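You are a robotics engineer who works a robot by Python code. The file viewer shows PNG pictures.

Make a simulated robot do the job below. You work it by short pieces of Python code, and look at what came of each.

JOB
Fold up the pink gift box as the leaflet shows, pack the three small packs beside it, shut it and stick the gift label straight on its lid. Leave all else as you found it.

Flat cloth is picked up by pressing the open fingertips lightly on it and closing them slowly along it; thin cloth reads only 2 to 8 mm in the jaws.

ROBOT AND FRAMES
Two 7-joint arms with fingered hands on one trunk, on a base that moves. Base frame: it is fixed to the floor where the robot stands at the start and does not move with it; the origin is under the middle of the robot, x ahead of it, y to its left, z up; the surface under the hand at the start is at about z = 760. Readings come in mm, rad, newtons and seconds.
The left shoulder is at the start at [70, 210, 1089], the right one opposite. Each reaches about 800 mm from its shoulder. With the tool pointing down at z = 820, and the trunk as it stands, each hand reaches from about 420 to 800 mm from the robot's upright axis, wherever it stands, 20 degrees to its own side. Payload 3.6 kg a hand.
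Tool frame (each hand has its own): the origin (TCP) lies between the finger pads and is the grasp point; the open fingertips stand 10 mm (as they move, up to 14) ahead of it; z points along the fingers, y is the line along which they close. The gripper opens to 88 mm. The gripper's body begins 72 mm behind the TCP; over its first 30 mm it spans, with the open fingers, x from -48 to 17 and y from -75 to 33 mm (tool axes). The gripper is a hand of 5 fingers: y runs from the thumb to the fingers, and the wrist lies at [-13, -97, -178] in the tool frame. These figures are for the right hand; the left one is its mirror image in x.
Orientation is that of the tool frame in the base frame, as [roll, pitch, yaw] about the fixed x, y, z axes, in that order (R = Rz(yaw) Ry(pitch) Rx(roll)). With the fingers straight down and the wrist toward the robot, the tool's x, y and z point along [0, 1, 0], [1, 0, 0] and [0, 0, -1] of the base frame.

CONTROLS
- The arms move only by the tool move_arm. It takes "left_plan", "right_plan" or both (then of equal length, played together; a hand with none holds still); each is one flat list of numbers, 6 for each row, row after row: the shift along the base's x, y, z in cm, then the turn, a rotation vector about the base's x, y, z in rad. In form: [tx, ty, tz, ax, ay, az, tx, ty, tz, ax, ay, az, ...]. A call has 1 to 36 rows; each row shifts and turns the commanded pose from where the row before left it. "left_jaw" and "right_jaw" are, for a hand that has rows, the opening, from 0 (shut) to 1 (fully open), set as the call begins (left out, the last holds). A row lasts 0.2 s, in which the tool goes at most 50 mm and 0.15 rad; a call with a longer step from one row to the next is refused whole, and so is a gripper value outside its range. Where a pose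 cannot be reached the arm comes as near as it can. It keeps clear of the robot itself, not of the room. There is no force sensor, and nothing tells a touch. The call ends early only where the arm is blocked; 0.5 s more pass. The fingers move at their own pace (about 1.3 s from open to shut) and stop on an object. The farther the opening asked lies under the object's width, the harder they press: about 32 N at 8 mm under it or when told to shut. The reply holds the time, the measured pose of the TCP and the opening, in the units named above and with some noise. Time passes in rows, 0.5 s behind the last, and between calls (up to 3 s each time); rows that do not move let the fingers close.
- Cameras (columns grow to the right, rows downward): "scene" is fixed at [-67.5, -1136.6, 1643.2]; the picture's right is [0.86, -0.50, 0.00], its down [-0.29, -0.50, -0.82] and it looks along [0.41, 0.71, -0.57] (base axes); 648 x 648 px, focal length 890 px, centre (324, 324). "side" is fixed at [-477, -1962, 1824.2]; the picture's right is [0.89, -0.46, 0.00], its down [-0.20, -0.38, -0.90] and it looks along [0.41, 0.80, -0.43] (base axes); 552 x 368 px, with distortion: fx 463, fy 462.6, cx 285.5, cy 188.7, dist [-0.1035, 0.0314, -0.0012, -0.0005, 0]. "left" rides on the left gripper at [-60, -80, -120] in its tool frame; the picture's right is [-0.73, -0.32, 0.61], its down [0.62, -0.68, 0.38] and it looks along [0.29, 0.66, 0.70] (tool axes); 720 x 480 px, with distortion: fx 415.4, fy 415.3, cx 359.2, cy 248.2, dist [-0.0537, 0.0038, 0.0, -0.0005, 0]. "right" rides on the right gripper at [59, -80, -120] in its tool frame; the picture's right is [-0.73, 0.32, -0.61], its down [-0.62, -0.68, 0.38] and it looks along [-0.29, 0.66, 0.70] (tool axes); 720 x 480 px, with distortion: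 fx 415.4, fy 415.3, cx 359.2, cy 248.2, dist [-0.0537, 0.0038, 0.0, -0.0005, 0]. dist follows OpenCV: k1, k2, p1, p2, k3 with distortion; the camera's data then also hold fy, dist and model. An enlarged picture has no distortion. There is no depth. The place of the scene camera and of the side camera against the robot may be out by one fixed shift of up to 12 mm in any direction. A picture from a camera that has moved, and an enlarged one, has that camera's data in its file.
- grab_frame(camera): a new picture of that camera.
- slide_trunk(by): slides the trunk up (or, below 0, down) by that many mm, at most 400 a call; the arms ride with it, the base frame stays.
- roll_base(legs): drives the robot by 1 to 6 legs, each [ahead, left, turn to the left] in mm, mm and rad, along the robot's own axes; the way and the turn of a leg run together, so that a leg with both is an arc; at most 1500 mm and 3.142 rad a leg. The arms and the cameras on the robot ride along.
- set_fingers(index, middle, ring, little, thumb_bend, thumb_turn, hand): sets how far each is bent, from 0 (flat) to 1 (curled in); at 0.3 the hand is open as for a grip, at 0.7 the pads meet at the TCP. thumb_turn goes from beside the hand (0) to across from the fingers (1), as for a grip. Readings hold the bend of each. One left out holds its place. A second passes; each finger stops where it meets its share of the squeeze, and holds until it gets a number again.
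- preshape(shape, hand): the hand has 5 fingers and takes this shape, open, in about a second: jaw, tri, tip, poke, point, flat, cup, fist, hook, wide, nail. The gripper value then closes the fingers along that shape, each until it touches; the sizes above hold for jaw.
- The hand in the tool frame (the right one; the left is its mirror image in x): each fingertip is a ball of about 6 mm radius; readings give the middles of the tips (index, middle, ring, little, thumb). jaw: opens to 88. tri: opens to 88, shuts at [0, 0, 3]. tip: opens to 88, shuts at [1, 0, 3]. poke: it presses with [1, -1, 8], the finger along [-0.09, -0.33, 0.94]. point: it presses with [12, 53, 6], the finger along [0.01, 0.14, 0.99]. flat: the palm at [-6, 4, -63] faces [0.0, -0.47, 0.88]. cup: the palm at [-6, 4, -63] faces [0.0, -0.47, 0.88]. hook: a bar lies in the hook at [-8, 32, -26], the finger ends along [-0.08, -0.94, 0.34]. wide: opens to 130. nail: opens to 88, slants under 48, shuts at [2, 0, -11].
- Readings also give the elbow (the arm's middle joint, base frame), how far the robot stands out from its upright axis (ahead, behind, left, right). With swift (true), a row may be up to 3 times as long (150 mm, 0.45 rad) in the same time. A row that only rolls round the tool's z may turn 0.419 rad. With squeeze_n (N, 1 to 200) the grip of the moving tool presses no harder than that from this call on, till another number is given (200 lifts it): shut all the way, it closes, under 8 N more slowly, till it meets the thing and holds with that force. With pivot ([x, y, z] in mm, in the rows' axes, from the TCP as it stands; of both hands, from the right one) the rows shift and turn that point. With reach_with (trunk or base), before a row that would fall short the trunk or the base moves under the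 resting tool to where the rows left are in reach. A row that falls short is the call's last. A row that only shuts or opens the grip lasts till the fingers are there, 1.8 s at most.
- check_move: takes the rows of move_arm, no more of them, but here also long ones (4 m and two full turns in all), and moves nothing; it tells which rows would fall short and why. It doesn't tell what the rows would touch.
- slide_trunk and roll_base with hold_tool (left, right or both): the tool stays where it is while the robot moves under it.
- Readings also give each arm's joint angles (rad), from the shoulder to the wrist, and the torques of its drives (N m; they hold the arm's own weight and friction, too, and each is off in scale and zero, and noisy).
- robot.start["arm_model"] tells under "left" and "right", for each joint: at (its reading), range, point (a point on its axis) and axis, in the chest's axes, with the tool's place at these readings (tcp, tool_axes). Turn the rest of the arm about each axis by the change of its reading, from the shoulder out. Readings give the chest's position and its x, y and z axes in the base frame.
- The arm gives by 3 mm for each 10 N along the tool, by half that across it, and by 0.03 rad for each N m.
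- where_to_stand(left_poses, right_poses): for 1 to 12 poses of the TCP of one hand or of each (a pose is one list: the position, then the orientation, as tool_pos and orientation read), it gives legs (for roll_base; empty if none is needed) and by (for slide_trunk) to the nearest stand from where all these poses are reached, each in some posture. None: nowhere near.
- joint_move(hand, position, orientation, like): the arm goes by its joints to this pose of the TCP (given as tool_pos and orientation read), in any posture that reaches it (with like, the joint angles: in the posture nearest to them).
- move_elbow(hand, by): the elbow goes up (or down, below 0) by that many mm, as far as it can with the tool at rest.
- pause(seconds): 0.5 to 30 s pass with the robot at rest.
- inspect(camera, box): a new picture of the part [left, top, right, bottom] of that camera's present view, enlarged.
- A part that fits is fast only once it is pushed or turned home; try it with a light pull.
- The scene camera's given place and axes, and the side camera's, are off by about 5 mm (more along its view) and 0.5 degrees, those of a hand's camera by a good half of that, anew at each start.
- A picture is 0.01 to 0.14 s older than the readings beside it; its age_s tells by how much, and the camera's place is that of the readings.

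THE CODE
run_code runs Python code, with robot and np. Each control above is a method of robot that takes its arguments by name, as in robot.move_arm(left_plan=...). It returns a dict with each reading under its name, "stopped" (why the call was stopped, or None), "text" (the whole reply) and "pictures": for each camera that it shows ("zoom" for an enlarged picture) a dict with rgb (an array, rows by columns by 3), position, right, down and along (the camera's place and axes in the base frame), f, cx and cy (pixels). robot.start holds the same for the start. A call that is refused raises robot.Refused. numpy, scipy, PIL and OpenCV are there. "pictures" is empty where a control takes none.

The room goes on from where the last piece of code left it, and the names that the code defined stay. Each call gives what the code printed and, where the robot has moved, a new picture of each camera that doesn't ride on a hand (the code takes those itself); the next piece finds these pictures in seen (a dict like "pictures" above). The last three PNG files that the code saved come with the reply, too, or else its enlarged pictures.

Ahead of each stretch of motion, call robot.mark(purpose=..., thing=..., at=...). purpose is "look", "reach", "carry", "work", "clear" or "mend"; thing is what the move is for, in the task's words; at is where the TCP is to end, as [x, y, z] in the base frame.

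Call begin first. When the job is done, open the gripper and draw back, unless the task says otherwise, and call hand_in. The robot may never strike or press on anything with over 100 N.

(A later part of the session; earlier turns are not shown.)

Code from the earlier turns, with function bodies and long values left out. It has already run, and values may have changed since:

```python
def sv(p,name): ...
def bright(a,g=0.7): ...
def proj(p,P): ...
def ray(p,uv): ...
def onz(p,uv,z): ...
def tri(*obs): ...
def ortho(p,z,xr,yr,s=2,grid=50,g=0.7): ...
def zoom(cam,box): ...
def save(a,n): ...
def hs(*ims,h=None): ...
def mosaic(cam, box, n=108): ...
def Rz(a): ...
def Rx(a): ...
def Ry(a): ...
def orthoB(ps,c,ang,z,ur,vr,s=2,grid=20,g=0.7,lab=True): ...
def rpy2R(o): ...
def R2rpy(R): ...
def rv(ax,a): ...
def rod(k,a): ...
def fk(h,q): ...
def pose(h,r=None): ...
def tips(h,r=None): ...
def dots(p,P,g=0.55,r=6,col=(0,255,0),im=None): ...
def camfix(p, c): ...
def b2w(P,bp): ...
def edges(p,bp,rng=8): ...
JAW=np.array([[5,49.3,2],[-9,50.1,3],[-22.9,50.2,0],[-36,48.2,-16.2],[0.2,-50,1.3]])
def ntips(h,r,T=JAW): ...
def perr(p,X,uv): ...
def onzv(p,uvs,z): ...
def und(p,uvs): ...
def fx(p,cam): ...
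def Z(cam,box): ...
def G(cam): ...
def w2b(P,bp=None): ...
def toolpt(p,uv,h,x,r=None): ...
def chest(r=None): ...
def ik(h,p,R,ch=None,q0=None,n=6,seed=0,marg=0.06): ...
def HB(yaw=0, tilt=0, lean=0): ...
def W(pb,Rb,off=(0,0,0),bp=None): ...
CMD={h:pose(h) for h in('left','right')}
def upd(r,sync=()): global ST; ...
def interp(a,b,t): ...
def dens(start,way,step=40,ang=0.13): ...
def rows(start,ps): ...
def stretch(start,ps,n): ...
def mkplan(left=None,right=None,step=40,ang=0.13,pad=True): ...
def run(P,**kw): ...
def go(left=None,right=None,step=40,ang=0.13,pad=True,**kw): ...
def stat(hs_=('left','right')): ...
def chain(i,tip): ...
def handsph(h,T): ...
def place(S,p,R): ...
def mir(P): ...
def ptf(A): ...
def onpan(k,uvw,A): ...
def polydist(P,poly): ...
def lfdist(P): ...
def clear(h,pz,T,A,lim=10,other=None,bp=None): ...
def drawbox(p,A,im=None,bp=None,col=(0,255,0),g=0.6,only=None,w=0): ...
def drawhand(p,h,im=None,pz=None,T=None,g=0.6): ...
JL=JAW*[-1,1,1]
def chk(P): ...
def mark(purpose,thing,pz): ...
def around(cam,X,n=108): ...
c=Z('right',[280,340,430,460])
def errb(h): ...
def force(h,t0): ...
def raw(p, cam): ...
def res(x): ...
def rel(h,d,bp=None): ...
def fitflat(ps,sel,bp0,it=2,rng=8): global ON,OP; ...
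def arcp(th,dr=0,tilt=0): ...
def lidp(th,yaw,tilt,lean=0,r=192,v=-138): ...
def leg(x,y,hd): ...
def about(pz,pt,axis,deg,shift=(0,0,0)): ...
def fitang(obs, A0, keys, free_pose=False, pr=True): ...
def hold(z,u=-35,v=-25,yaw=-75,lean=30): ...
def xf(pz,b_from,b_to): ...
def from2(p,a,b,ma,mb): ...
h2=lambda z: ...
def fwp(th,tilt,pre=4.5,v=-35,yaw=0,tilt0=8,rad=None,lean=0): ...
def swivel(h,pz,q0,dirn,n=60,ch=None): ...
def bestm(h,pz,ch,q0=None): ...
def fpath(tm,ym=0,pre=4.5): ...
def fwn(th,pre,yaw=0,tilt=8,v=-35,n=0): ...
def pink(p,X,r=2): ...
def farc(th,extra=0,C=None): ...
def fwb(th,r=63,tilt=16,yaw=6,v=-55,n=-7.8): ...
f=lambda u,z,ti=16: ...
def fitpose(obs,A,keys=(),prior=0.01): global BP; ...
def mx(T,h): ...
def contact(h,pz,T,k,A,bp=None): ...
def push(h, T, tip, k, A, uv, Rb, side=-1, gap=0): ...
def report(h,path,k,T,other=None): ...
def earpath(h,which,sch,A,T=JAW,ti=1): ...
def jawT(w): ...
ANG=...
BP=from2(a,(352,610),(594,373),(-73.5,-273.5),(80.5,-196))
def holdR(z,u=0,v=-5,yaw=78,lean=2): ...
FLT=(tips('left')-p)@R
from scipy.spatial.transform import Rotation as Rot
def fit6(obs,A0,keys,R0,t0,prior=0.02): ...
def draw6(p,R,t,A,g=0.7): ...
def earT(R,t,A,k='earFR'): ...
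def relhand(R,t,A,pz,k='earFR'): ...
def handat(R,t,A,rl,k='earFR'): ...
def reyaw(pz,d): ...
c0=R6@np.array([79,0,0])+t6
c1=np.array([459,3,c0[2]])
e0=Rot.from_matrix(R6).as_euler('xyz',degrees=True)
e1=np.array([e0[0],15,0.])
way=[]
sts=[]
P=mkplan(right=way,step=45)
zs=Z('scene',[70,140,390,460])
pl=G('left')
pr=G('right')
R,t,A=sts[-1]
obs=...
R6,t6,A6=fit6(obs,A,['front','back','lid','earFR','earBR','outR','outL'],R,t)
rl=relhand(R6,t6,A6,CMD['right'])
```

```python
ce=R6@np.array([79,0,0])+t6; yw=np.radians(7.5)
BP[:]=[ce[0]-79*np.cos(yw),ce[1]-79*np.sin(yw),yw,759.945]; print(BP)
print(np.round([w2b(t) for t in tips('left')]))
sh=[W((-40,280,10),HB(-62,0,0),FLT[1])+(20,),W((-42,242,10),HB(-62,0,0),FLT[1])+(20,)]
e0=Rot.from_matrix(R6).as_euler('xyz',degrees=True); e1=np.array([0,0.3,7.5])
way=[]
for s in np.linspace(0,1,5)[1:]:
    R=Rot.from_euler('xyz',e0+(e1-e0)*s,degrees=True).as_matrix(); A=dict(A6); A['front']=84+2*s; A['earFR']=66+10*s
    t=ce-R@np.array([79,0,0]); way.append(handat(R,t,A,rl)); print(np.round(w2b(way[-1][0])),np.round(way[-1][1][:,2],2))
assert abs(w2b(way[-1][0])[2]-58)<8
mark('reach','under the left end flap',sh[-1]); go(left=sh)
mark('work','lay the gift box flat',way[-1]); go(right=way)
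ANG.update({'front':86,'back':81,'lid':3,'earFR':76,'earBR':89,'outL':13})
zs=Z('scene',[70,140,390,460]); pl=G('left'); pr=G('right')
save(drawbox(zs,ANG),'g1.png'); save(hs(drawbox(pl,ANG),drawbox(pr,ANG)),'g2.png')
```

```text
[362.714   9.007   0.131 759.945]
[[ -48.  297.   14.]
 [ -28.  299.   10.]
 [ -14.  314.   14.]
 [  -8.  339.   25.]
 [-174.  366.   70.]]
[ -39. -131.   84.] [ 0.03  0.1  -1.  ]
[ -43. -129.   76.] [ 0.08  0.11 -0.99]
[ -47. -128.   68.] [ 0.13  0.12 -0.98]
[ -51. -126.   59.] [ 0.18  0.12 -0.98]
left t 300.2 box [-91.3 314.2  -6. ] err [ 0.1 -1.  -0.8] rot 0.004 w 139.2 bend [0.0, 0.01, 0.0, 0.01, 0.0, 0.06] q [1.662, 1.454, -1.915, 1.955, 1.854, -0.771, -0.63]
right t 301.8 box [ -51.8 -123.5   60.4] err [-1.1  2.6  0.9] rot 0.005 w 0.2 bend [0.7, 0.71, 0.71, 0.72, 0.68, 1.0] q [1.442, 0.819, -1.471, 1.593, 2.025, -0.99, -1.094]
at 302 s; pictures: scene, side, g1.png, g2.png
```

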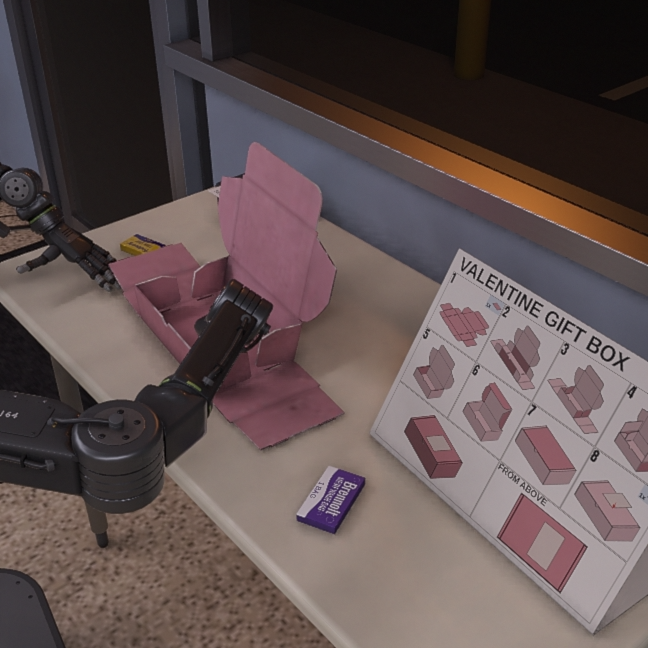

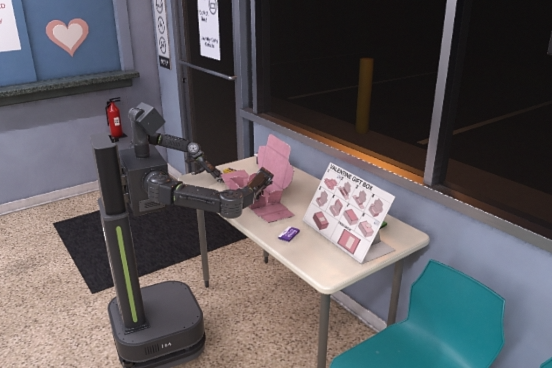

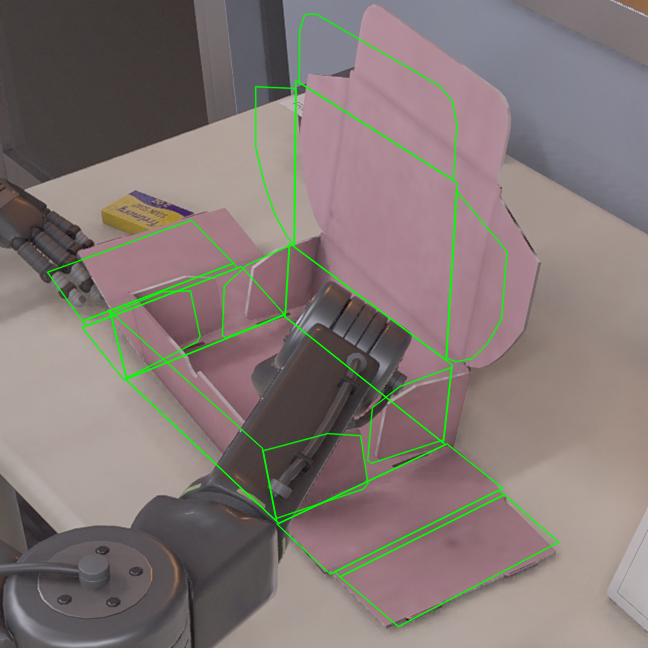

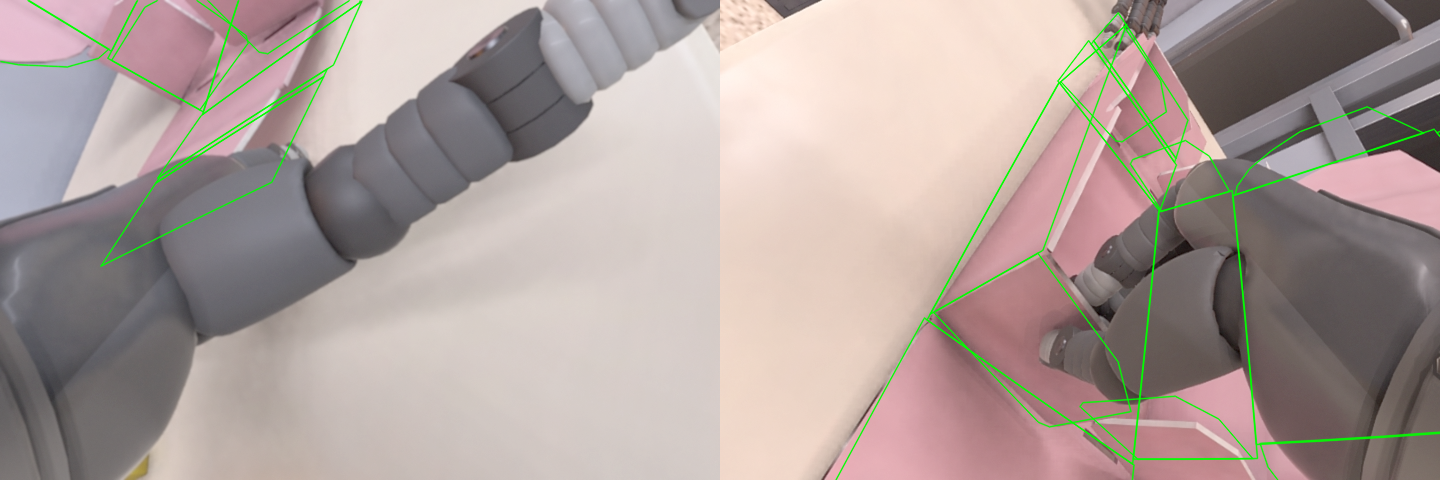

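```python
zf=Z('scene',[70,220,200,350]); save(bright(zf['rgb']),'g3.png')
obs=[(zs,'flapL',(278,175.5),(309,74)),(zs,'flapR',(278,-175.5),(539,260)),(zs,'back',(152,-119.5),(468,368)),(zs,'inR',(73.5,-273.5),(555,551)),(zs,'inR',(-73.5,-273.5),(388,626)),(zs,'outR',(80.5,-196),(505,495)),(zs,'outR',(-80.5,-196),(325,572)),
(zs,'earBR',(134,-195),(380,405)),(zs,'earBR',(146,-170),(413,385)),(zs,'inL',(-73.5,273.5),(79,250)),(zs,'inL',(73.5,273.5),(224,208)),(zs,'front',(-152,119.5),(133,293)),(zs,'back',(152,119.5),(321,235)),(zs,'earBL',(134,195),(251,268)),(zs,'earBL',(86,195),(247,317)),
(pr,'front',(-79,-119.5),(213,316)),(pr,'front',(-152,-119.5),(328,250)),(pr,'earFR',(-86,-195),(333,424)),(pr,'earFR',(-134,-195),(416,414)),(pr,'front',(-152,119.5),(433,38)),(pl,'inL',(-73.5,273.5),(243,133))][:-1]
R6,t6,A6=fit6(obs,ANG,['front','back','lid','earFR','earBR','earBL','outR','outL'],Rot.from_euler('z',2,degrees=True).as_matrix(),np.array([380,10,760.]))
save(draw6(zs,R6,t6,A6),'g1.png'); save(hs(draw6(pl,R6,t6,A6),draw6(pr,R6,t6,A6)),'g2.png')
for k,uv in [('inL',(73.5,273.5)),('inL',(-73.5,273.5)),('base',(79,122)),('base',(-79,122)),('base',(79,-122)),('base',(-79,-122)),('inR',(73.5,-273.5))]:
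    print(k,uv,np.round(R6@onpan(k,(*uv,0),A6)+t6))
print(np.round(tips('left')))
```

```text
[-0.2 -0.4  0.2  0.6  0.4  1.7  0.7 -0.3 -2.3  0.4  1.   0.  -1.3  0.   1.6 -1.4 -0.4  0.3 -1.2  1.7  1.4 -1.5 -1.8  0.4  0.1 -1.3  0.2  0.9 -2.2  1.1  0.9
 -1.2  0.7  1.1  0.7  0.7  0.4 -0.2  0.3  1. ]
t [372.9   3.8 766.6] rpy [1.9 0.3 3.1] {'front': 86.2, 'back': 77.6, 'lid': 0.6, 'earFR': 81.3, 'earBR': 91.0, 'earBL': 102.0, 'outR': 3.3, 'outL': 10.9}
inL (73.5, 273.5) [432. 277. 805.]
inL (-73.5, 273.5) [285. 269. 806.]
base (79, 122) [445. 130. 772.]
base (-79, 122) [287. 121. 772.]
base (79, -122) [ 458. -114.  764.]
base (-79, -122) [ 301. -122.  764.]
inR (73.5, -273.5) [ 461. -265.  767.]
[[270. 237. 774.]
 [291. 242. 770.]
 [303. 255. 778.]
 [304. 283. 785.]
 [136. 288. 830.]]
at 302 s; pictures: g3.png, g1.png, g2.png
```

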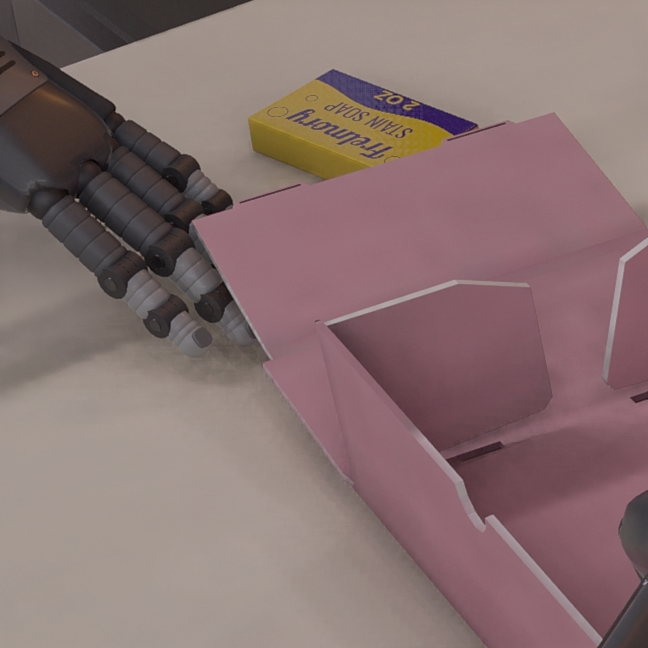

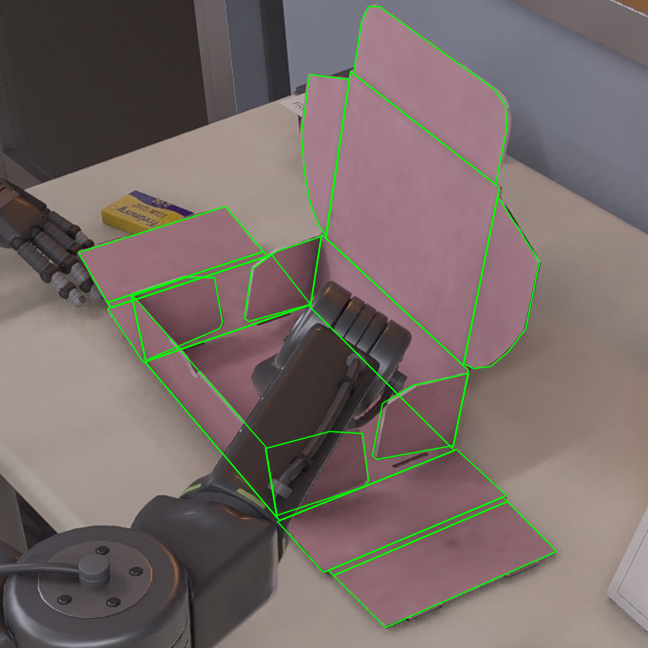

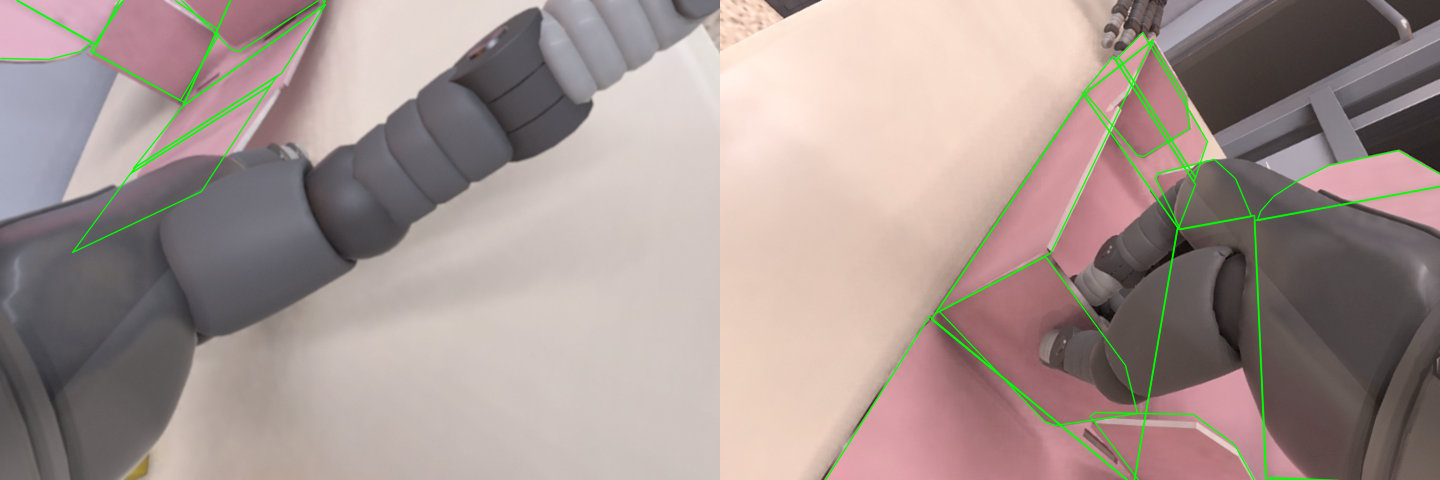

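```python
BP[:]=[376.5,9,np.radians(2.7),759.945]
ANG.update({'front':86,'back':78,'lid':0.6,'earFR':80,'earBR':90,'earBL':102,'earFL':86,'outL':14})
print(np.round(w2b(pose('right')[0])), np.round(w2b(holdR(0,-3,-42)[0]),1))
p0=w2b(CMD['right'][0]); Rp=HB(78,0,2)
rway=[W((p0[0]+1,p0[1]+1,76),CMD['right'][1] if False else HB(80,3,-3)),W((p0[0]+10,p0[1]+22,92),Rp),W((-20,-58,90),Rp),W((-5,-43,55),Rp),holdR(6,-3,-42),holdR(-8,-3,-42)+(7,)]
for q in dens(pose('right'),rway,step=25):
    print(np.round(w2b(q[0])),clear('right',q,jawT(50) if w2b(q[0])[1]<-100 else JAW,ANG,lim=6))
```

```text
[ -55. -127.   60.] [ -4.9 -41.6  10.6]
[ -54. -127.   68.] {}
[ -53. -128.   76.] {}
[ -48. -118.   84.] {}
[ -44. -107.   92.] {}
[-36. -91.  91.] {}
[-28. -74.  91.] {}
[-20. -58.  90.] {}
[-13. -50.  72.] {}
[ -5. -43.  55.] {}
[ -5. -42.  36.] {}
[ -5. -42.  17.] {'base': ('mid2', 4.5)}
[ -5. -42.  10.] {'base': ('mid2', -2.5), 'table': ('mid2', 0.3)}
[ -5. -42.   3.] {'base': ('th2', -7.3), 'table': ('mid2', -6.7)}
at 302 s; pictures: none, as the robot has not moved
```

```python
mark('reach','base of the gift box, to hold it',rway[-1][:2])
r=robot.move_arm(right_plan=[0]*6,right_jaw=0.3,squeeze_n=30); upd(r)
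go(right=rway,right_jaw=1.0,step=30)
zs=Z('scene',[70,140,390,460]); pl=G('left'); pr=G('right')
save(drawbox(zs,ANG),'g1.png'); save(hs(drawbox(pl,ANG),drawbox(pr,ANG)),'g2.png')
zf=Z('scene',[70,220,200,350]); save(drawbox(zf,ANG),'g3.png')
```

```text
right t 306.2 box [ -6.4 -40.9  10.9] err [-1.5  0.7  8.3] rot 0.024 w 79.7 bend [0.31, 0.3, 0.3, 0.31, 0.34, 0.97] q [1.459, 0.419, -1.569, 1.187, 1.976, -0.998, -0.798]
at 309 s; pictures: scene, side, g1.png, g2.png, g3.png
```

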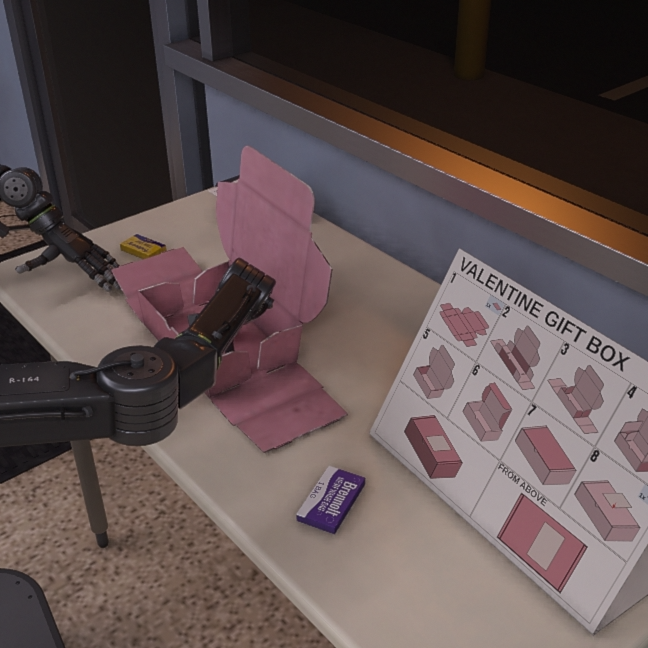

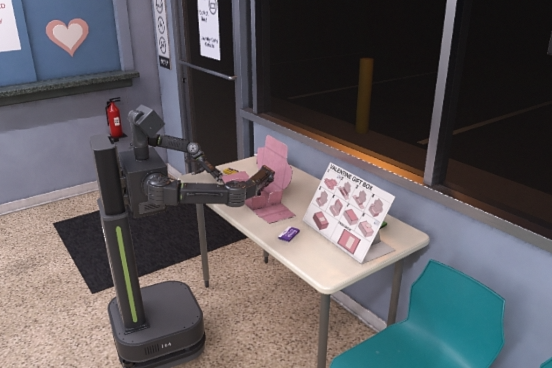

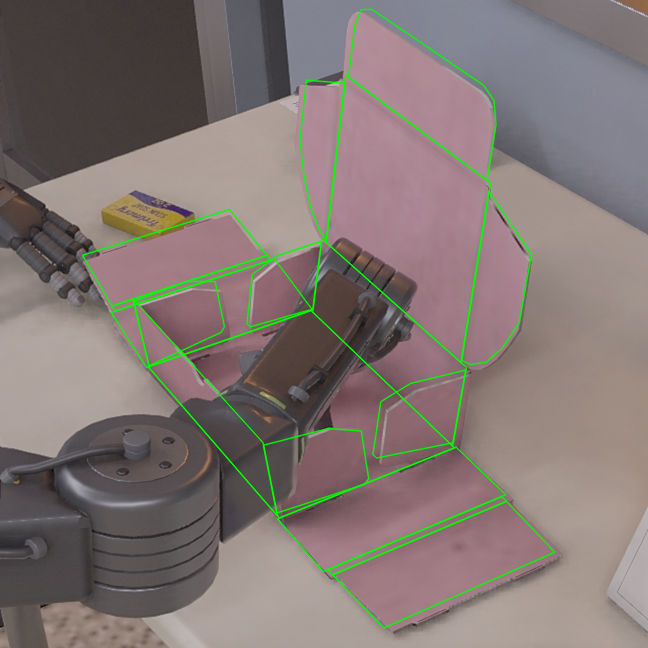

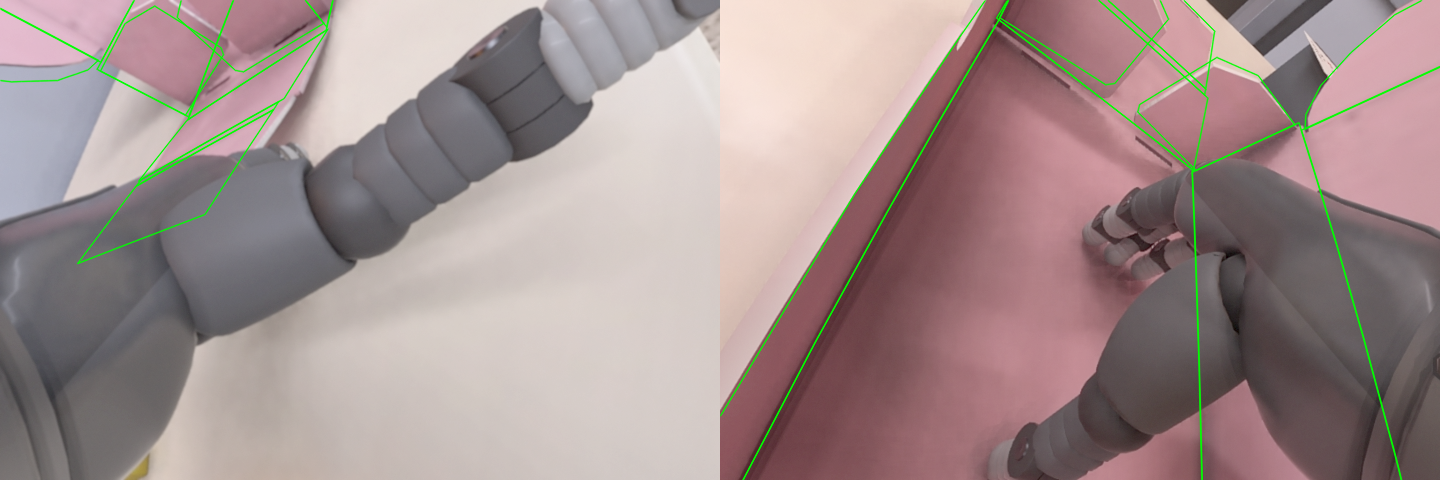

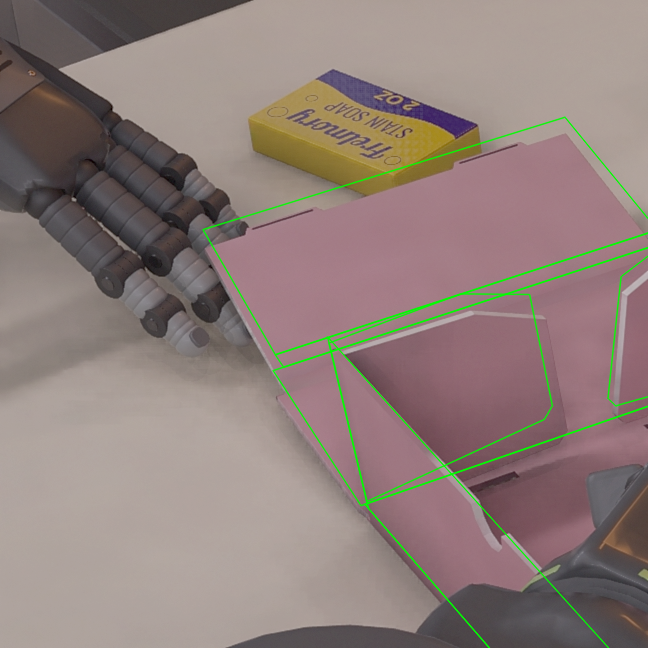

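```python
obs=[(zs,'inR',(73.5,-273.5,1.4),(561,555)),(zs,'inR',(-73.5,-273.5,1.4),(393,631)),(zs,'outR',(80.5,-196,1.4),(512,498)),(zs,'outR',(-80.5,-196,1.4),(329,577)),(zs,'back',(152,-119.5,0),(470,371)),(zs,'flapR',(278,-175.5,0),(533,261)),(zs,'flapL',(278,175.5,0),(303,84)),
(zf,'inL',(-73.5,273.5,1.4),(210,243)),(zf,'inL',(73.5,273.5,1.4),(566,134)),(zf,'outL',(-80.5,196,1.4),(277,396)),(zf,'earFL',(-134,195,0),(544,316)),(zf,'earFL',(-146,170,0),(472,312)),(zf,'front',(-152,119.5,0),(337,348)),(zf,'earBL',(134,195,0),(624,295)),(pr,'back',(152,119.5,0),(581,131)),(pr,'earBL',(146,170,0),(496,62)),(pr,'earBL',(134,195,0),(423,107)),(pr,'earFL',(-134,195,0),(446,26))]
ANG['inL']=4
o=fitpose(obs,ANG,keys=('front','back','lid','outL','inL','earFL','earBL')); print(o,BP)
print(contact('left',pose('left'),FLT,'inL',ANG))
print(clear('left',pose('left'),FLT,ANG,lim=15))
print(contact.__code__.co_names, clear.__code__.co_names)
```

```text
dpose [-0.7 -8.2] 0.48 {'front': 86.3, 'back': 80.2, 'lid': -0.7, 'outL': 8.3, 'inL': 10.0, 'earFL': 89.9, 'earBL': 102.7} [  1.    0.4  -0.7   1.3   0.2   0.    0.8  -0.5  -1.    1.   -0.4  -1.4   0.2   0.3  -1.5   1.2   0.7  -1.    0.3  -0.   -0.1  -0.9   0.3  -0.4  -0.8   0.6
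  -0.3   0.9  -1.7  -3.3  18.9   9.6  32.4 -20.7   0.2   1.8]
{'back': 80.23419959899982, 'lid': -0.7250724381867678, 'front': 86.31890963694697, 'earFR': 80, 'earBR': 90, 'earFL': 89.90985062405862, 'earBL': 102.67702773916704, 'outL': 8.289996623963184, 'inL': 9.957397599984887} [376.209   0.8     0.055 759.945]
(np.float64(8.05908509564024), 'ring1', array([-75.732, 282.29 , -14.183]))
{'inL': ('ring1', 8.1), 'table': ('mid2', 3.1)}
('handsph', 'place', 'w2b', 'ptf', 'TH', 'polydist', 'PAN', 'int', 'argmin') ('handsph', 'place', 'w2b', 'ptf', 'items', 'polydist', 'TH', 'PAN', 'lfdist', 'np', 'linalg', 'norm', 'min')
at 309 s; pictures: none, as the robot has not moved
```

```python
obs[15]=(pr,'earBL',(134,195,0),(496,62)); obs[16]=(pr,'earBL',(86,195,0),(423,107))
ANG=fitpose(obs,ANG,keys=('front','back','lid','outL','inL','earFL','earBL')); print(BP)
print(contact('left',pose('left'),FLT,'inL',ANG))
save(drawbox(zf,ANG,w=1.4),'g3.png'); save(hs(drawbox(pl,ANG),drawbox(pr,ANG)),'g2.png')
hsph=handsph('left',FLT); print(type(hsph),len(hsph)); 
for x in (hsph.items() if isinstance(hsph,dict) else hsph): print(x if len(str(x))<400 else str(x)[:400])
```

```text
dpose [-0.1  0.3] -0.04 {'front': 86.4, 'back': 77.8, 'lid': 3.1, 'outL': 8.1, 'inL': 10.2, 'earFL': 90.1, 'earBL': 100.8} [ 0.6  0.4 -1.1  1.2 -0.1  0.   0.4 -0.6  1.3  0.4 -0.5 -1.4  0.3  0.3 -1.6  1.2  0.6 -1.   0.2 -0.  -0.1 -0.9  0.2 -0.4 -0.9  0.5  0.3 -3.4 -0.6 -1.3  0.1
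 -0.4 -3.3  1.   0.2  1.9]
[376.092   1.076   0.055 759.945]
(np.float64(1.3533257677894945), 'ring1', array([-72.923, 278.292,  -8.781]))
<class 'tuple'> 2
[[  -8.      24.     -58.       8.   ]
 [  -8.235   30.564  -53.397    7.875]
 [  -8.47    37.128  -48.794    7.75 ]
 [  -8.705   43.692  -44.191    7.625]
 [  -8.939   50.256  -39.588    7.5  ]
 [  -8.939   50.256  -39.588    7.5  ]
 [  -9.106   54.914  -36.321    7.375]
 [  -9.273   59.573  -33.055    7.25 ]
 [  -9.439   64.231  -29.788    7.125]
 [  -9.606   68.889  -26.521    7.   ]
 [  -9.606
['idx0', 'idx0', 'idx0', 'idx0', 'idx0', 'idx1', 'idx1', 'idx1', 'idx1', 'idx1', 'idx2', 'idx2', 'idx2', 'idx2', 'idx2', 'mid0', 'mid0', 'mid0', 'mid0', 'mid0', 'mid1', 'mid1', 'mid1', 'mid1', 'mid1', 'mid2', 'mid2', 'mid2', 'mid2', 'mid2', 'ring0', 'ring0', 'ring0', 'ring0', 'ring0', 'ring1', 'ring1', 'ring1', 'ring1', 'ring1', 'ring2', 'ring2', 'ring2', 'ring2', 'ring2', 'lit0', 'lit0', 'lit0',
at 309 s; pictures: g3.png, g2.png
```

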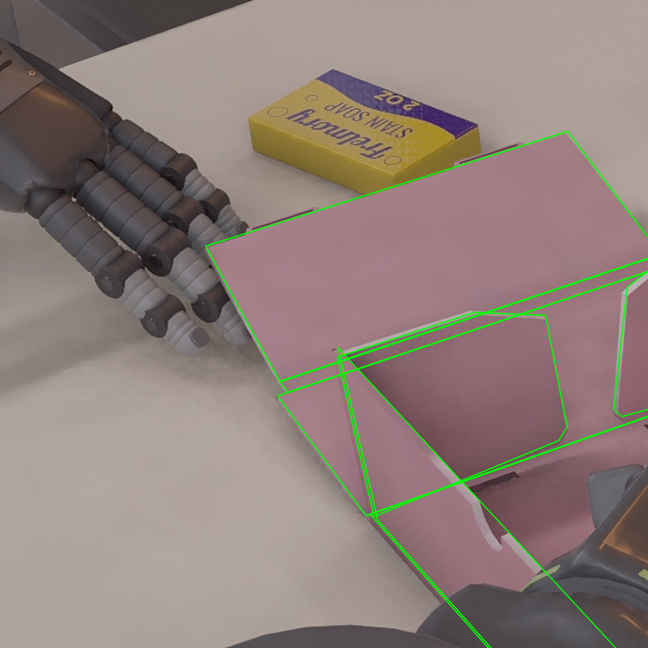

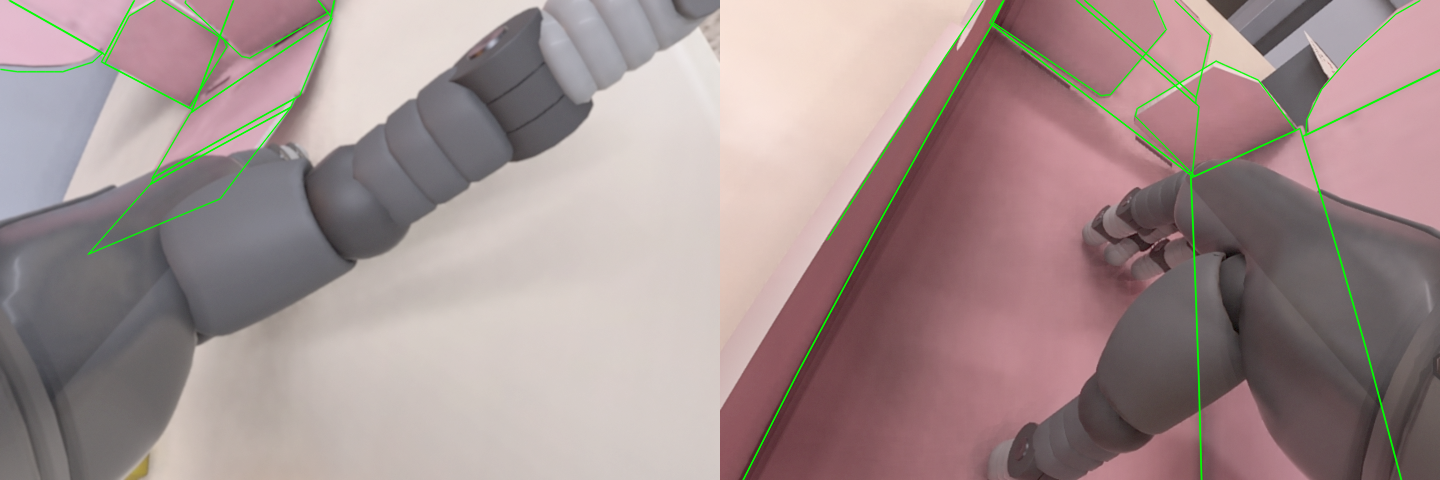

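```python
def endA(A,s,th,fl,fs=0.5):
    B=dict(A); B['out'+s]=th; B['strip'+s]=fl*fs; B['in'+s]=fl*(1-fs); return B
oth=('right',pose('right'),JAW)
sch=[(14,16,-68,238,-59,0),(22,23,-62,238,-62,0),(32,29,-54,238,-66,0),(44,32,-45,239,-72,0),(56,32,-36,239,-78,0),(68,31,-28,239,-84,2),(80,31,-20,239,-89,5)]
raiseL=[]
for th,fl,u,v,yw,tl in sch:
    A=endA(ANG,'L',th,fl); pz=push('left',FLT,1,'inL',A,(u,v),HB(yw,tl,0)); raiseL.append(pz)
    c=contact('left',pz,FLT,'inL',A); print(th,np.round(w2b(pz[0])),'mid',np.round(w2b(pz[0]+pz[1]@FLT[1])),c[1],np.round(c[2]),round(c[0],1),clear('left',pz,FLT,A,lim=8,other=oth))
A=endA(ANG,'L',82,31); pj=push('left',JL,1,'inL',A,(-16,239),HB(-90,30,0)); c=contact('left',pj,JL,'inL',A); print(np.round(w2b(pj[0])),c,np.round(w2b(pj[0]+pj[1]@JL[1])))
print(np.round(w2b(pose('left')[0])))
P=mkplan(left=[q+(25,) for q in raiseL]+[pj+(9,)]); print(len(P['left']),chk(P))
```

```text
Traceback (most recent call last):
  File "code114", line 7, in <module>
    A=endA(ANG,'L',th,fl); pz=push('left',FLT,1,'inL',A,(u,v),HB(yw,tl,0)); raiseL.append(pz)
                              ~~~~^^^^^^^^^^^^^^^^^^^^^^^^^^^^^^^^^^^^^^^^
  File "code67", line 12, in push
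    if contact(h,W(X+n*m,Rb,tip),T,k,A)[0]<gap: lo=m
                 ~^^^^^^^^^^^^^^
  File "code14", line 27, in W
    R=Rz(bp[2])@Rb; return b2w(pb,bp)-R@np.array(off,float),R
                                      ~^~~~~~~~~~~~~~~~~~~~
ValueError: matmul: Input operand 1 does not have enough dimensions (has 0, gufunc core with signature (n?,k),(k,m?)->(n?,m?) requires 1)
at 309 s; pictures: none, as the robot has not moved
```

```python
raiseL=[]
for th,fl,u,v,yw,tl in sch:
    A=endA(ANG,'L',th,fl); pz=push('left',FLT,FLT[1],'inL',A,(u,v),HB(yw,tl,0)); raiseL.append(pz)
    c=contact('left',pz,FLT,'inL',A); print(th,np.round(w2b(pz[0])),'mid',np.round(w2b(pz[0]+pz[1]@FLT[1])),c[1],np.round(c[2]),round(c[0],1),clear('left',pz,FLT,A,lim=8,other=oth))
A=endA(ANG,'L',82,31); pj=push('left',JL,JL[1],'inL',A,(-16,239),HB(-90,30,0)); c=contact('left',pj,JL,'inL',A); print(np.round(w2b(pj[0])),c,np.round(w2b(pj[0]+pj[1]@JL[1])))
print(np.round(w2b(pose('left')[0])),np.round(w2b(tips('left')[1])))
P=mkplan(left=[q+(25,) for q in raiseL]+[pj+(9,)]); print(len(P['left']),chk(P))
```

```text
14 [-121.  308.   12.] mid [-68. 238.  27.] mid1 [-79. 261.  -7.] 0.0 {'inL': ('mid1', 0.0)}
22 [-111.  301.   36.] mid [-62. 228.  51.] mid1 [-67. 251.  -8.] 0.0 {'inL': ('mid1', 0.0)}
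32 [-98. 292.  56.] mid [-54. 215.  71.] idx2 [-75. 241.  -7.] 0.0 {'inL': ('idx2', 0.0)}
44 [-81. 275.  76.] mid [-45. 195.  92.] mid2 [-45. 239.  -7.] 0.0 {'inL': ('mid2', 0.0)}
56 [-63. 258.  90.] mid [-36. 174. 105.] mid2 [-36. 239.  -7.] 0.0 {'inL': ('mid2', 0.0)}
68 [-46. 238.  95.] mid [-28. 153. 113.] mid2 [-28. 239.  -7.] 0.0 {'inL': ('mid2', 0.0)}
80 [-31. 215.  94.] mid [-20. 129. 117.] mid2 [-20. 239.  -7.] 0.0 {'inL': ('mid2', 0.0)}
[-25. 169.  95.] (np.float64(0.012109375000012523), 'mid2', array([-16.   , 239.   ,  -7.412])) [-16. 125. 117.]
[-128.  316.   -6.] [-73. 246.  11.]
every row is in reach
19 True
at 311 s; pictures: scene, side
```

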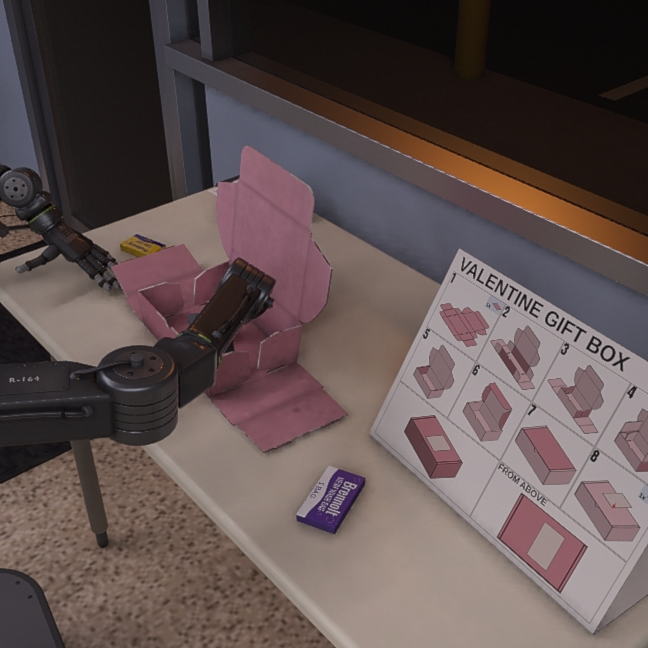

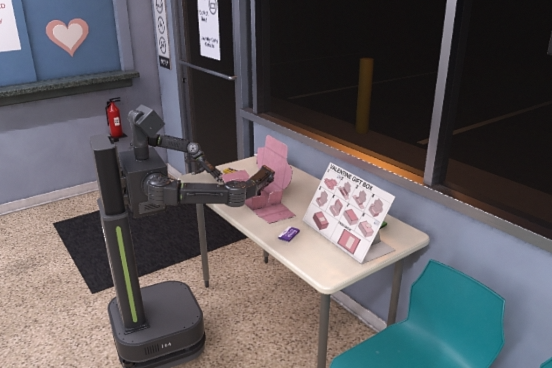

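```python
mark('work','left end wall of the gift box',raiseL[-1])
go(left=[q+(25,) for q in raiseL])
A=endA(ANG,'L',80,31)
zs=Z('scene',[100,170,300,370]); pl=G('left'); pr=G('right')
save(drawbox(zs,A),'g1.png'); save(hs(drawbox(pl,A),drawbox(pr,A)),'g2.png')
```

```text
left t 315.8 box [-29.9 214.9  93. ] err [ 0.9  0.3 -1.3] rot 0.003 w 138.6 bend [0.0, 0.0, 0.0, 0.01, 0.0, 0.06] q [1.693, 0.927, -1.695, 1.398, 2.309, -1.204, -1.155]
at 317 s; pictures: scene, side, g1.png, g2.png
```

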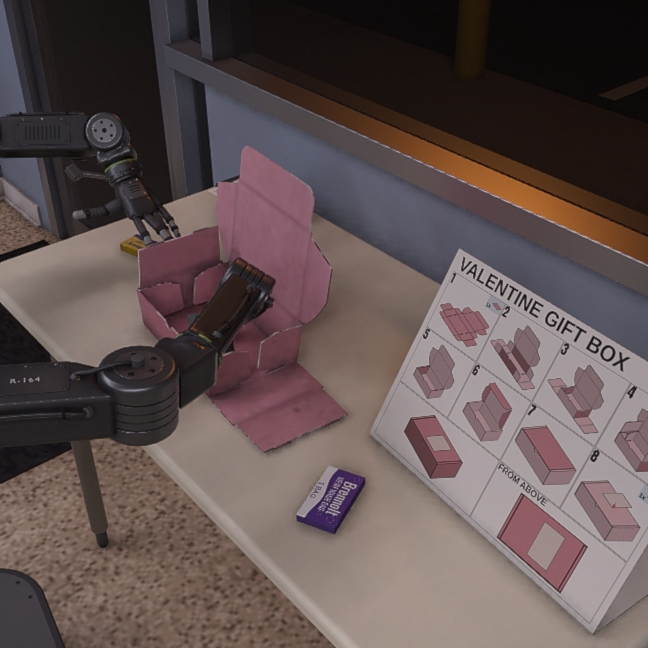

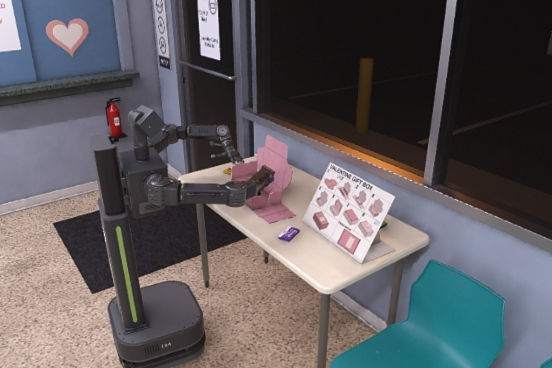

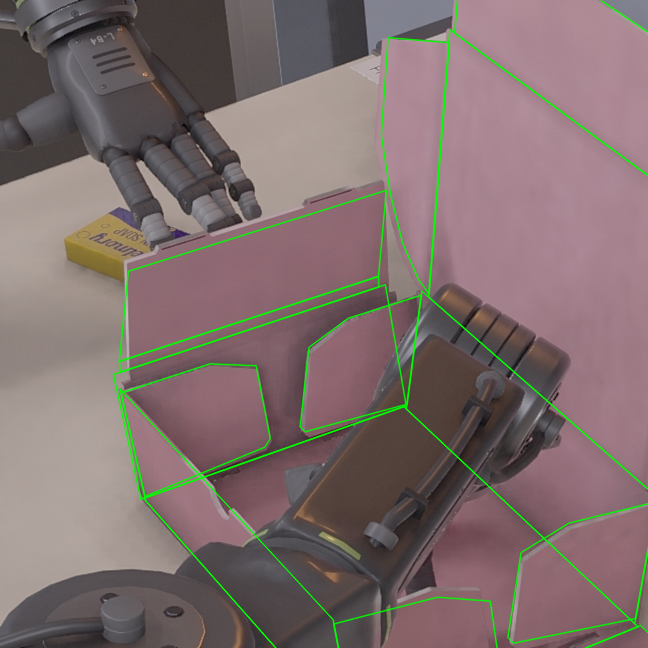

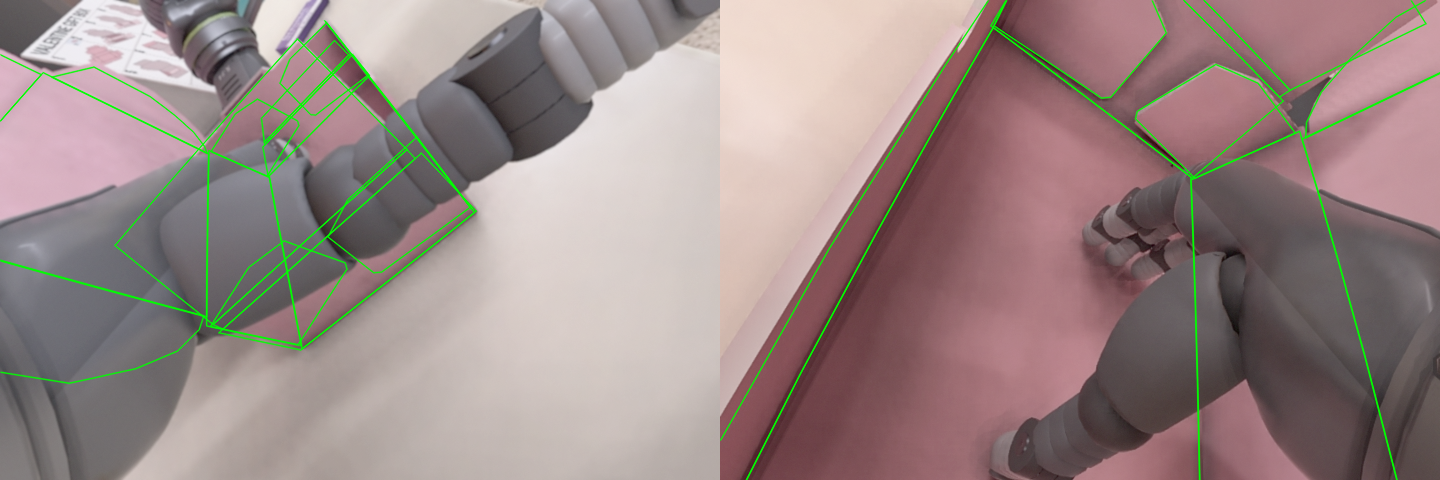

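```python
def JT(h,w): 
    T=jawT(w).copy()
    if h=='left': T[:,0]*=-1
    return T
def rollpose(h,s,F,rin,w,tilt,u=-16,th=89.5,A0=None):
    sg=1 if s=='L' else -1
    A=endA(A0 or ANG,s,th,F); T=JT(h,w)
    pz=push(h,T,T[1],'in'+s,A,(u,sg*(203+rin)),HB(-90*sg,tilt,0))
    return pz,A,T
A0=dict(ANG); A0['back']=84; A0['earBL']=96
for F,rin,w,tilt in [(30,38,88,30),(50,42,75,32),(70,45,64,34),(90,47,62,35),(105,48,59,31),(120,48,52,25),(135,48,43,20),(150,48,32,14),(165,48,20,7),(180,48,9,0)]:
    pz,A,T=rollpose('left','L',F,rin,w,tilt,A0=A0)
    c=contact('left',pz,T,'inL',A); c2=contact('left',pz,T,'outL',A); c3=contact('left',pz,T,'stripL',A)
    print(F,w,np.round(w2b(pz[0])),'in',c[1],np.round(c[2]),'out',round(c2[0],1),c2[1],np.round(c2[2]),'strip',round(c3[0],1),c3[1],{k:v for k,v in clear('left',pz,T,A,lim=8,other=oth).items() if k not in('inL','outL','stripL')})
print(jawT(62),jawT(9))
```

```text
30 88 [-25. 154.  96.] in mid2 [-16. 241.  -7.] out 38.3 mid2 [-16. 239.  14.] strip 31.3 mid2 {}
50 75 [-25. 133.  95.] in mid2 [-16. 245.  -7.] out 37.4 th2 [-25. 191. -45.] strip 34.9 idx2 {}
70 64 [-25. 114.  87.] in mid2 [-16. 248.  -7.] out 13.2 th2 [-25. 183. -21.] strip 16.1 th2 {}
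90 62 [-25. 105.  71.] in mid2 [-16. 250.  -7.] out 2.6 th2 [-25. 167. -10.] strip 11.8 th1 {'earFL': ('th2', 6.1)}
105 59 [-25. 103.  61.] in mid2 [-16. 251.  -7.] out 0.9 th2 [-25. 160.  -8.] strip 11.4 th1 {'earFL': ('th2', 4.3)}
120 52 [-25. 103.  54.] in idx2 [-30. 250.  -7.] out 0.3 th2 [-25. 156.  -8.] strip 10.2 th1 {'earFL': ('th2', 3.7)}
135 43 [-25.  70.  81.] in th2 [-25. 226.  -7.] out 15.2 th1 [-26. 204.  23.] strip 8.2 th1 {}
150 32 [-25.  72.  62.] in th2 [-25. 238.  -7.] out 13.5 th1 [-26. 202.  23.] strip 6.5 th1 {}
165 20 [-25.  81.  44.] in th1 [-26. 229.  -9.] out 7.8 th0 [-27. 203.  17.] strip 1.2 th0 {'earFL': ('th1', 5.4)}
180 9 [-25.  86.  32.] in th0 [-27. 197. -10.] out 6.3 th0 [-27. 202.  17.] strip 0.0 th0 {'earFL': ('th0', 4.4)}
[[  5.     36.507   5.21 ]
 [ -9.     37.07    5.914]
 [-22.93   37.141   2.914]
 [-36.     36.323 -11.454]
 [  0.141 -37.295   4.717]] [[  5.     10.428   4.183]
 [ -9.     10.51    4.285]
 [-22.99   10.52    1.285]
 [-36.     12.111  -9.349]
 [  0.02  -11.398   4.112]]
at 317 s; pictures: none, as the robot has not moved
```

```python
def rollpose(h,s,F,rin,w,tilt,u=-16,th=89.5,A0=None,gap=7.6):
    sg=1 if s=='L' else -1
    A=endA(A0 or ANG,s,th,F); T=JT(h,w)
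    pz=W(onpan('in'+s,(u,sg*(203+rin),-gap),A),HB(-90*sg,tilt,0),T[1])
    return pz,A,T
ROLL=[(30,38,88,30),(50,42,75,32),(70,45,64,34),(90,47,62,35),(105,48,59,31),(120,48,52,25),(135,48,43,20),(150,48,32,14),(165,48,20,7),(180,48,8,0)]
for F,rin,w,tilt in ROLL:
    pz,A,T=rollpose('left','L',F,rin,w,tilt,A0=A0)
    c=contact('left',pz,T,'inL',A); c2=contact('left',pz,T,'outL',A); c3=contact('left',pz,T,'stripL',A)
    print(F,w,np.round(w2b(pz[0])),'in',round(c[0],1),c[1],np.round(c[2]),'out',round(c2[0],1),c2[1],np.round(c2[2]),'strip',round(c3[0],1),c3[1],{k:v for k,v in clear('left',pz,T,A,lim=8,other=oth).items() if k not in('inL','outL','stripL')})
rp=[rollpose('left','L',*x,A0=A0)[0] for x in ROLL]
P=mkplan(left=[pj+(9,)]+rp); print(len(P['left']),chk(P))
```

```text
30 88 [-25. 154.  96.] in 0.2 mid2 [-16. 241.  -8.] out 38.3 mid2 [-16. 239.  14.] strip 31.4 mid2 {}
50 75 [-25. 133.  95.] in 0.2 mid2 [-16. 245.  -8.] out 37.5 th2 [-25. 191. -45.] strip 34.9 idx2 {}
70 64 [-25. 114.  87.] in 0.2 mid2 [-16. 248.  -8.] out 13.2 th2 [-25. 183. -21.] strip 16.1 th2 {}
90 62 [-25. 105.  71.] in 0.2 mid2 [-16. 250.  -8.] out 2.6 th2 [-25. 167. -10.] strip 11.7 th1 {'earFL': ('th2', 6.1)}
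105 59 [-25. 103.  61.] in 0.2 mid2 [-16. 251.  -8.] out 0.8 th2 [-25. 160.  -8.] strip 11.3 th1 {'earFL': ('th2', 4.3)}
120 52 [-25. 103.  54.] in 0.2 idx2 [-30. 250.  -8.] out 0.2 th2 [-25. 156.  -8.] strip 10.1 th1 {'earFL': ('th2', 3.7)}
135 43 [-25. 105.  46.] in 0.1 idx2 [-30. 250.  -7.] out -0.5 th2 [-25. 152.  -7.] strip 9.0 th1 {'earFL': ('th2', 2.8)}
150 32 [-25. 108.  40.] in 0.0 idx2 [-30. 251.  -7.] out -1.2 th2 [-25. 150.  -6.] strip 7.4 th0 {'earFL': ('th2', 2.2)}
165 20 [-25. 113.  35.] in 0.1 idx2 [-30. 251.  -7.] out -1.5 th2 [-25. 149.  -6.] strip 4.9 th0 {'earFL': ('th2', 1.9), 'earBL': ('lit2', 7.7)}
180 8 [-25. 118.  31.] in 0.1 idx2 [-30. 251.  -8.] out -1.1 th2 [-25. 148.  -6.] strip 3.2 th0 {'earFL': ('th2', 2.3), 'earBL': ('lit2', -1.9)}
every row is in reach
16 True
at 320 s; pictures: scene, side
```

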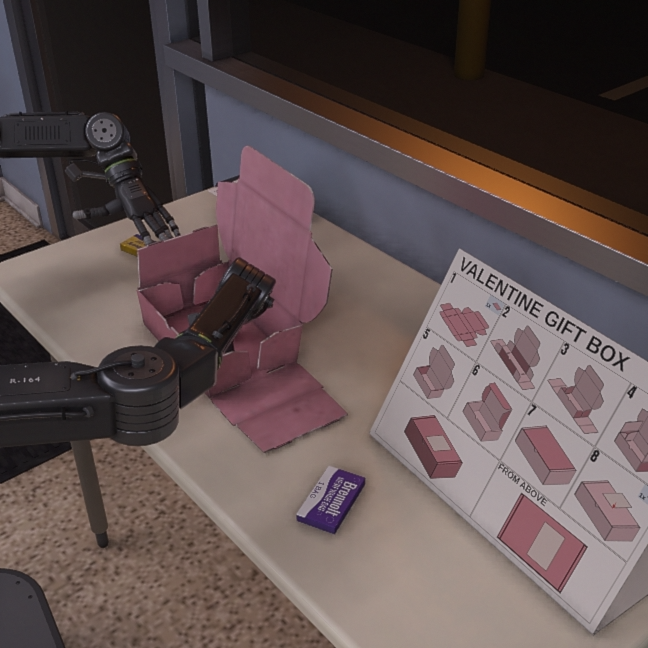

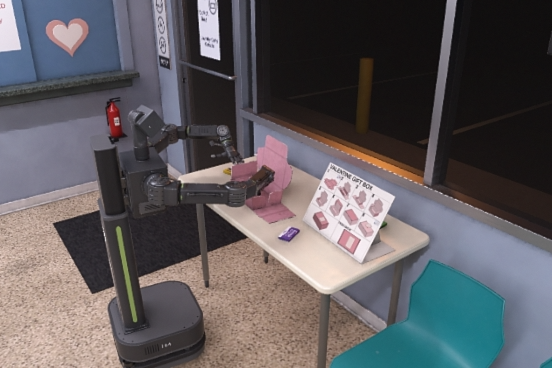

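```python
ROLL=[(30,38,88,30),(50,42,75,32),(70,45,64,34),(90,47,62,35),(105,47,59,31),(120,47,52,25),(135,46,43,20),(150,46,32,14),(165,45,21,7),(180,45,9,0)]
rp=[rollpose('left','L',*x,A0=A0)[0] for x in ROLL]
mark('work','left inner end panel of the gift box',rp[-1])
go(left=[pj+(8,)],left_jaw=1.0,squeeze_n=12)
A=endA(ANG,'L',85,28)
zs=Z('scene',[100,170,300,370]); pl=G('left'); pr=G('right')
save(drawbox(zs,A),'g1.png'); save(hs(drawbox(pl,A),drawbox(pr,A)),'g2.png')
```

```text
left t 322.1 box [-23.4 169.7  92.4] err [ 1.6  0.2 -2.4] rot 0.01 w 80.9 bend [0.3, 0.3, 0.3, 0.32, 0.34, 0.97] q [1.381, 0.915, -1.426, 1.321, 2.599, -1.133, -1.403]
at 324 s; pictures: scene, side, g1.png, g2.png
```

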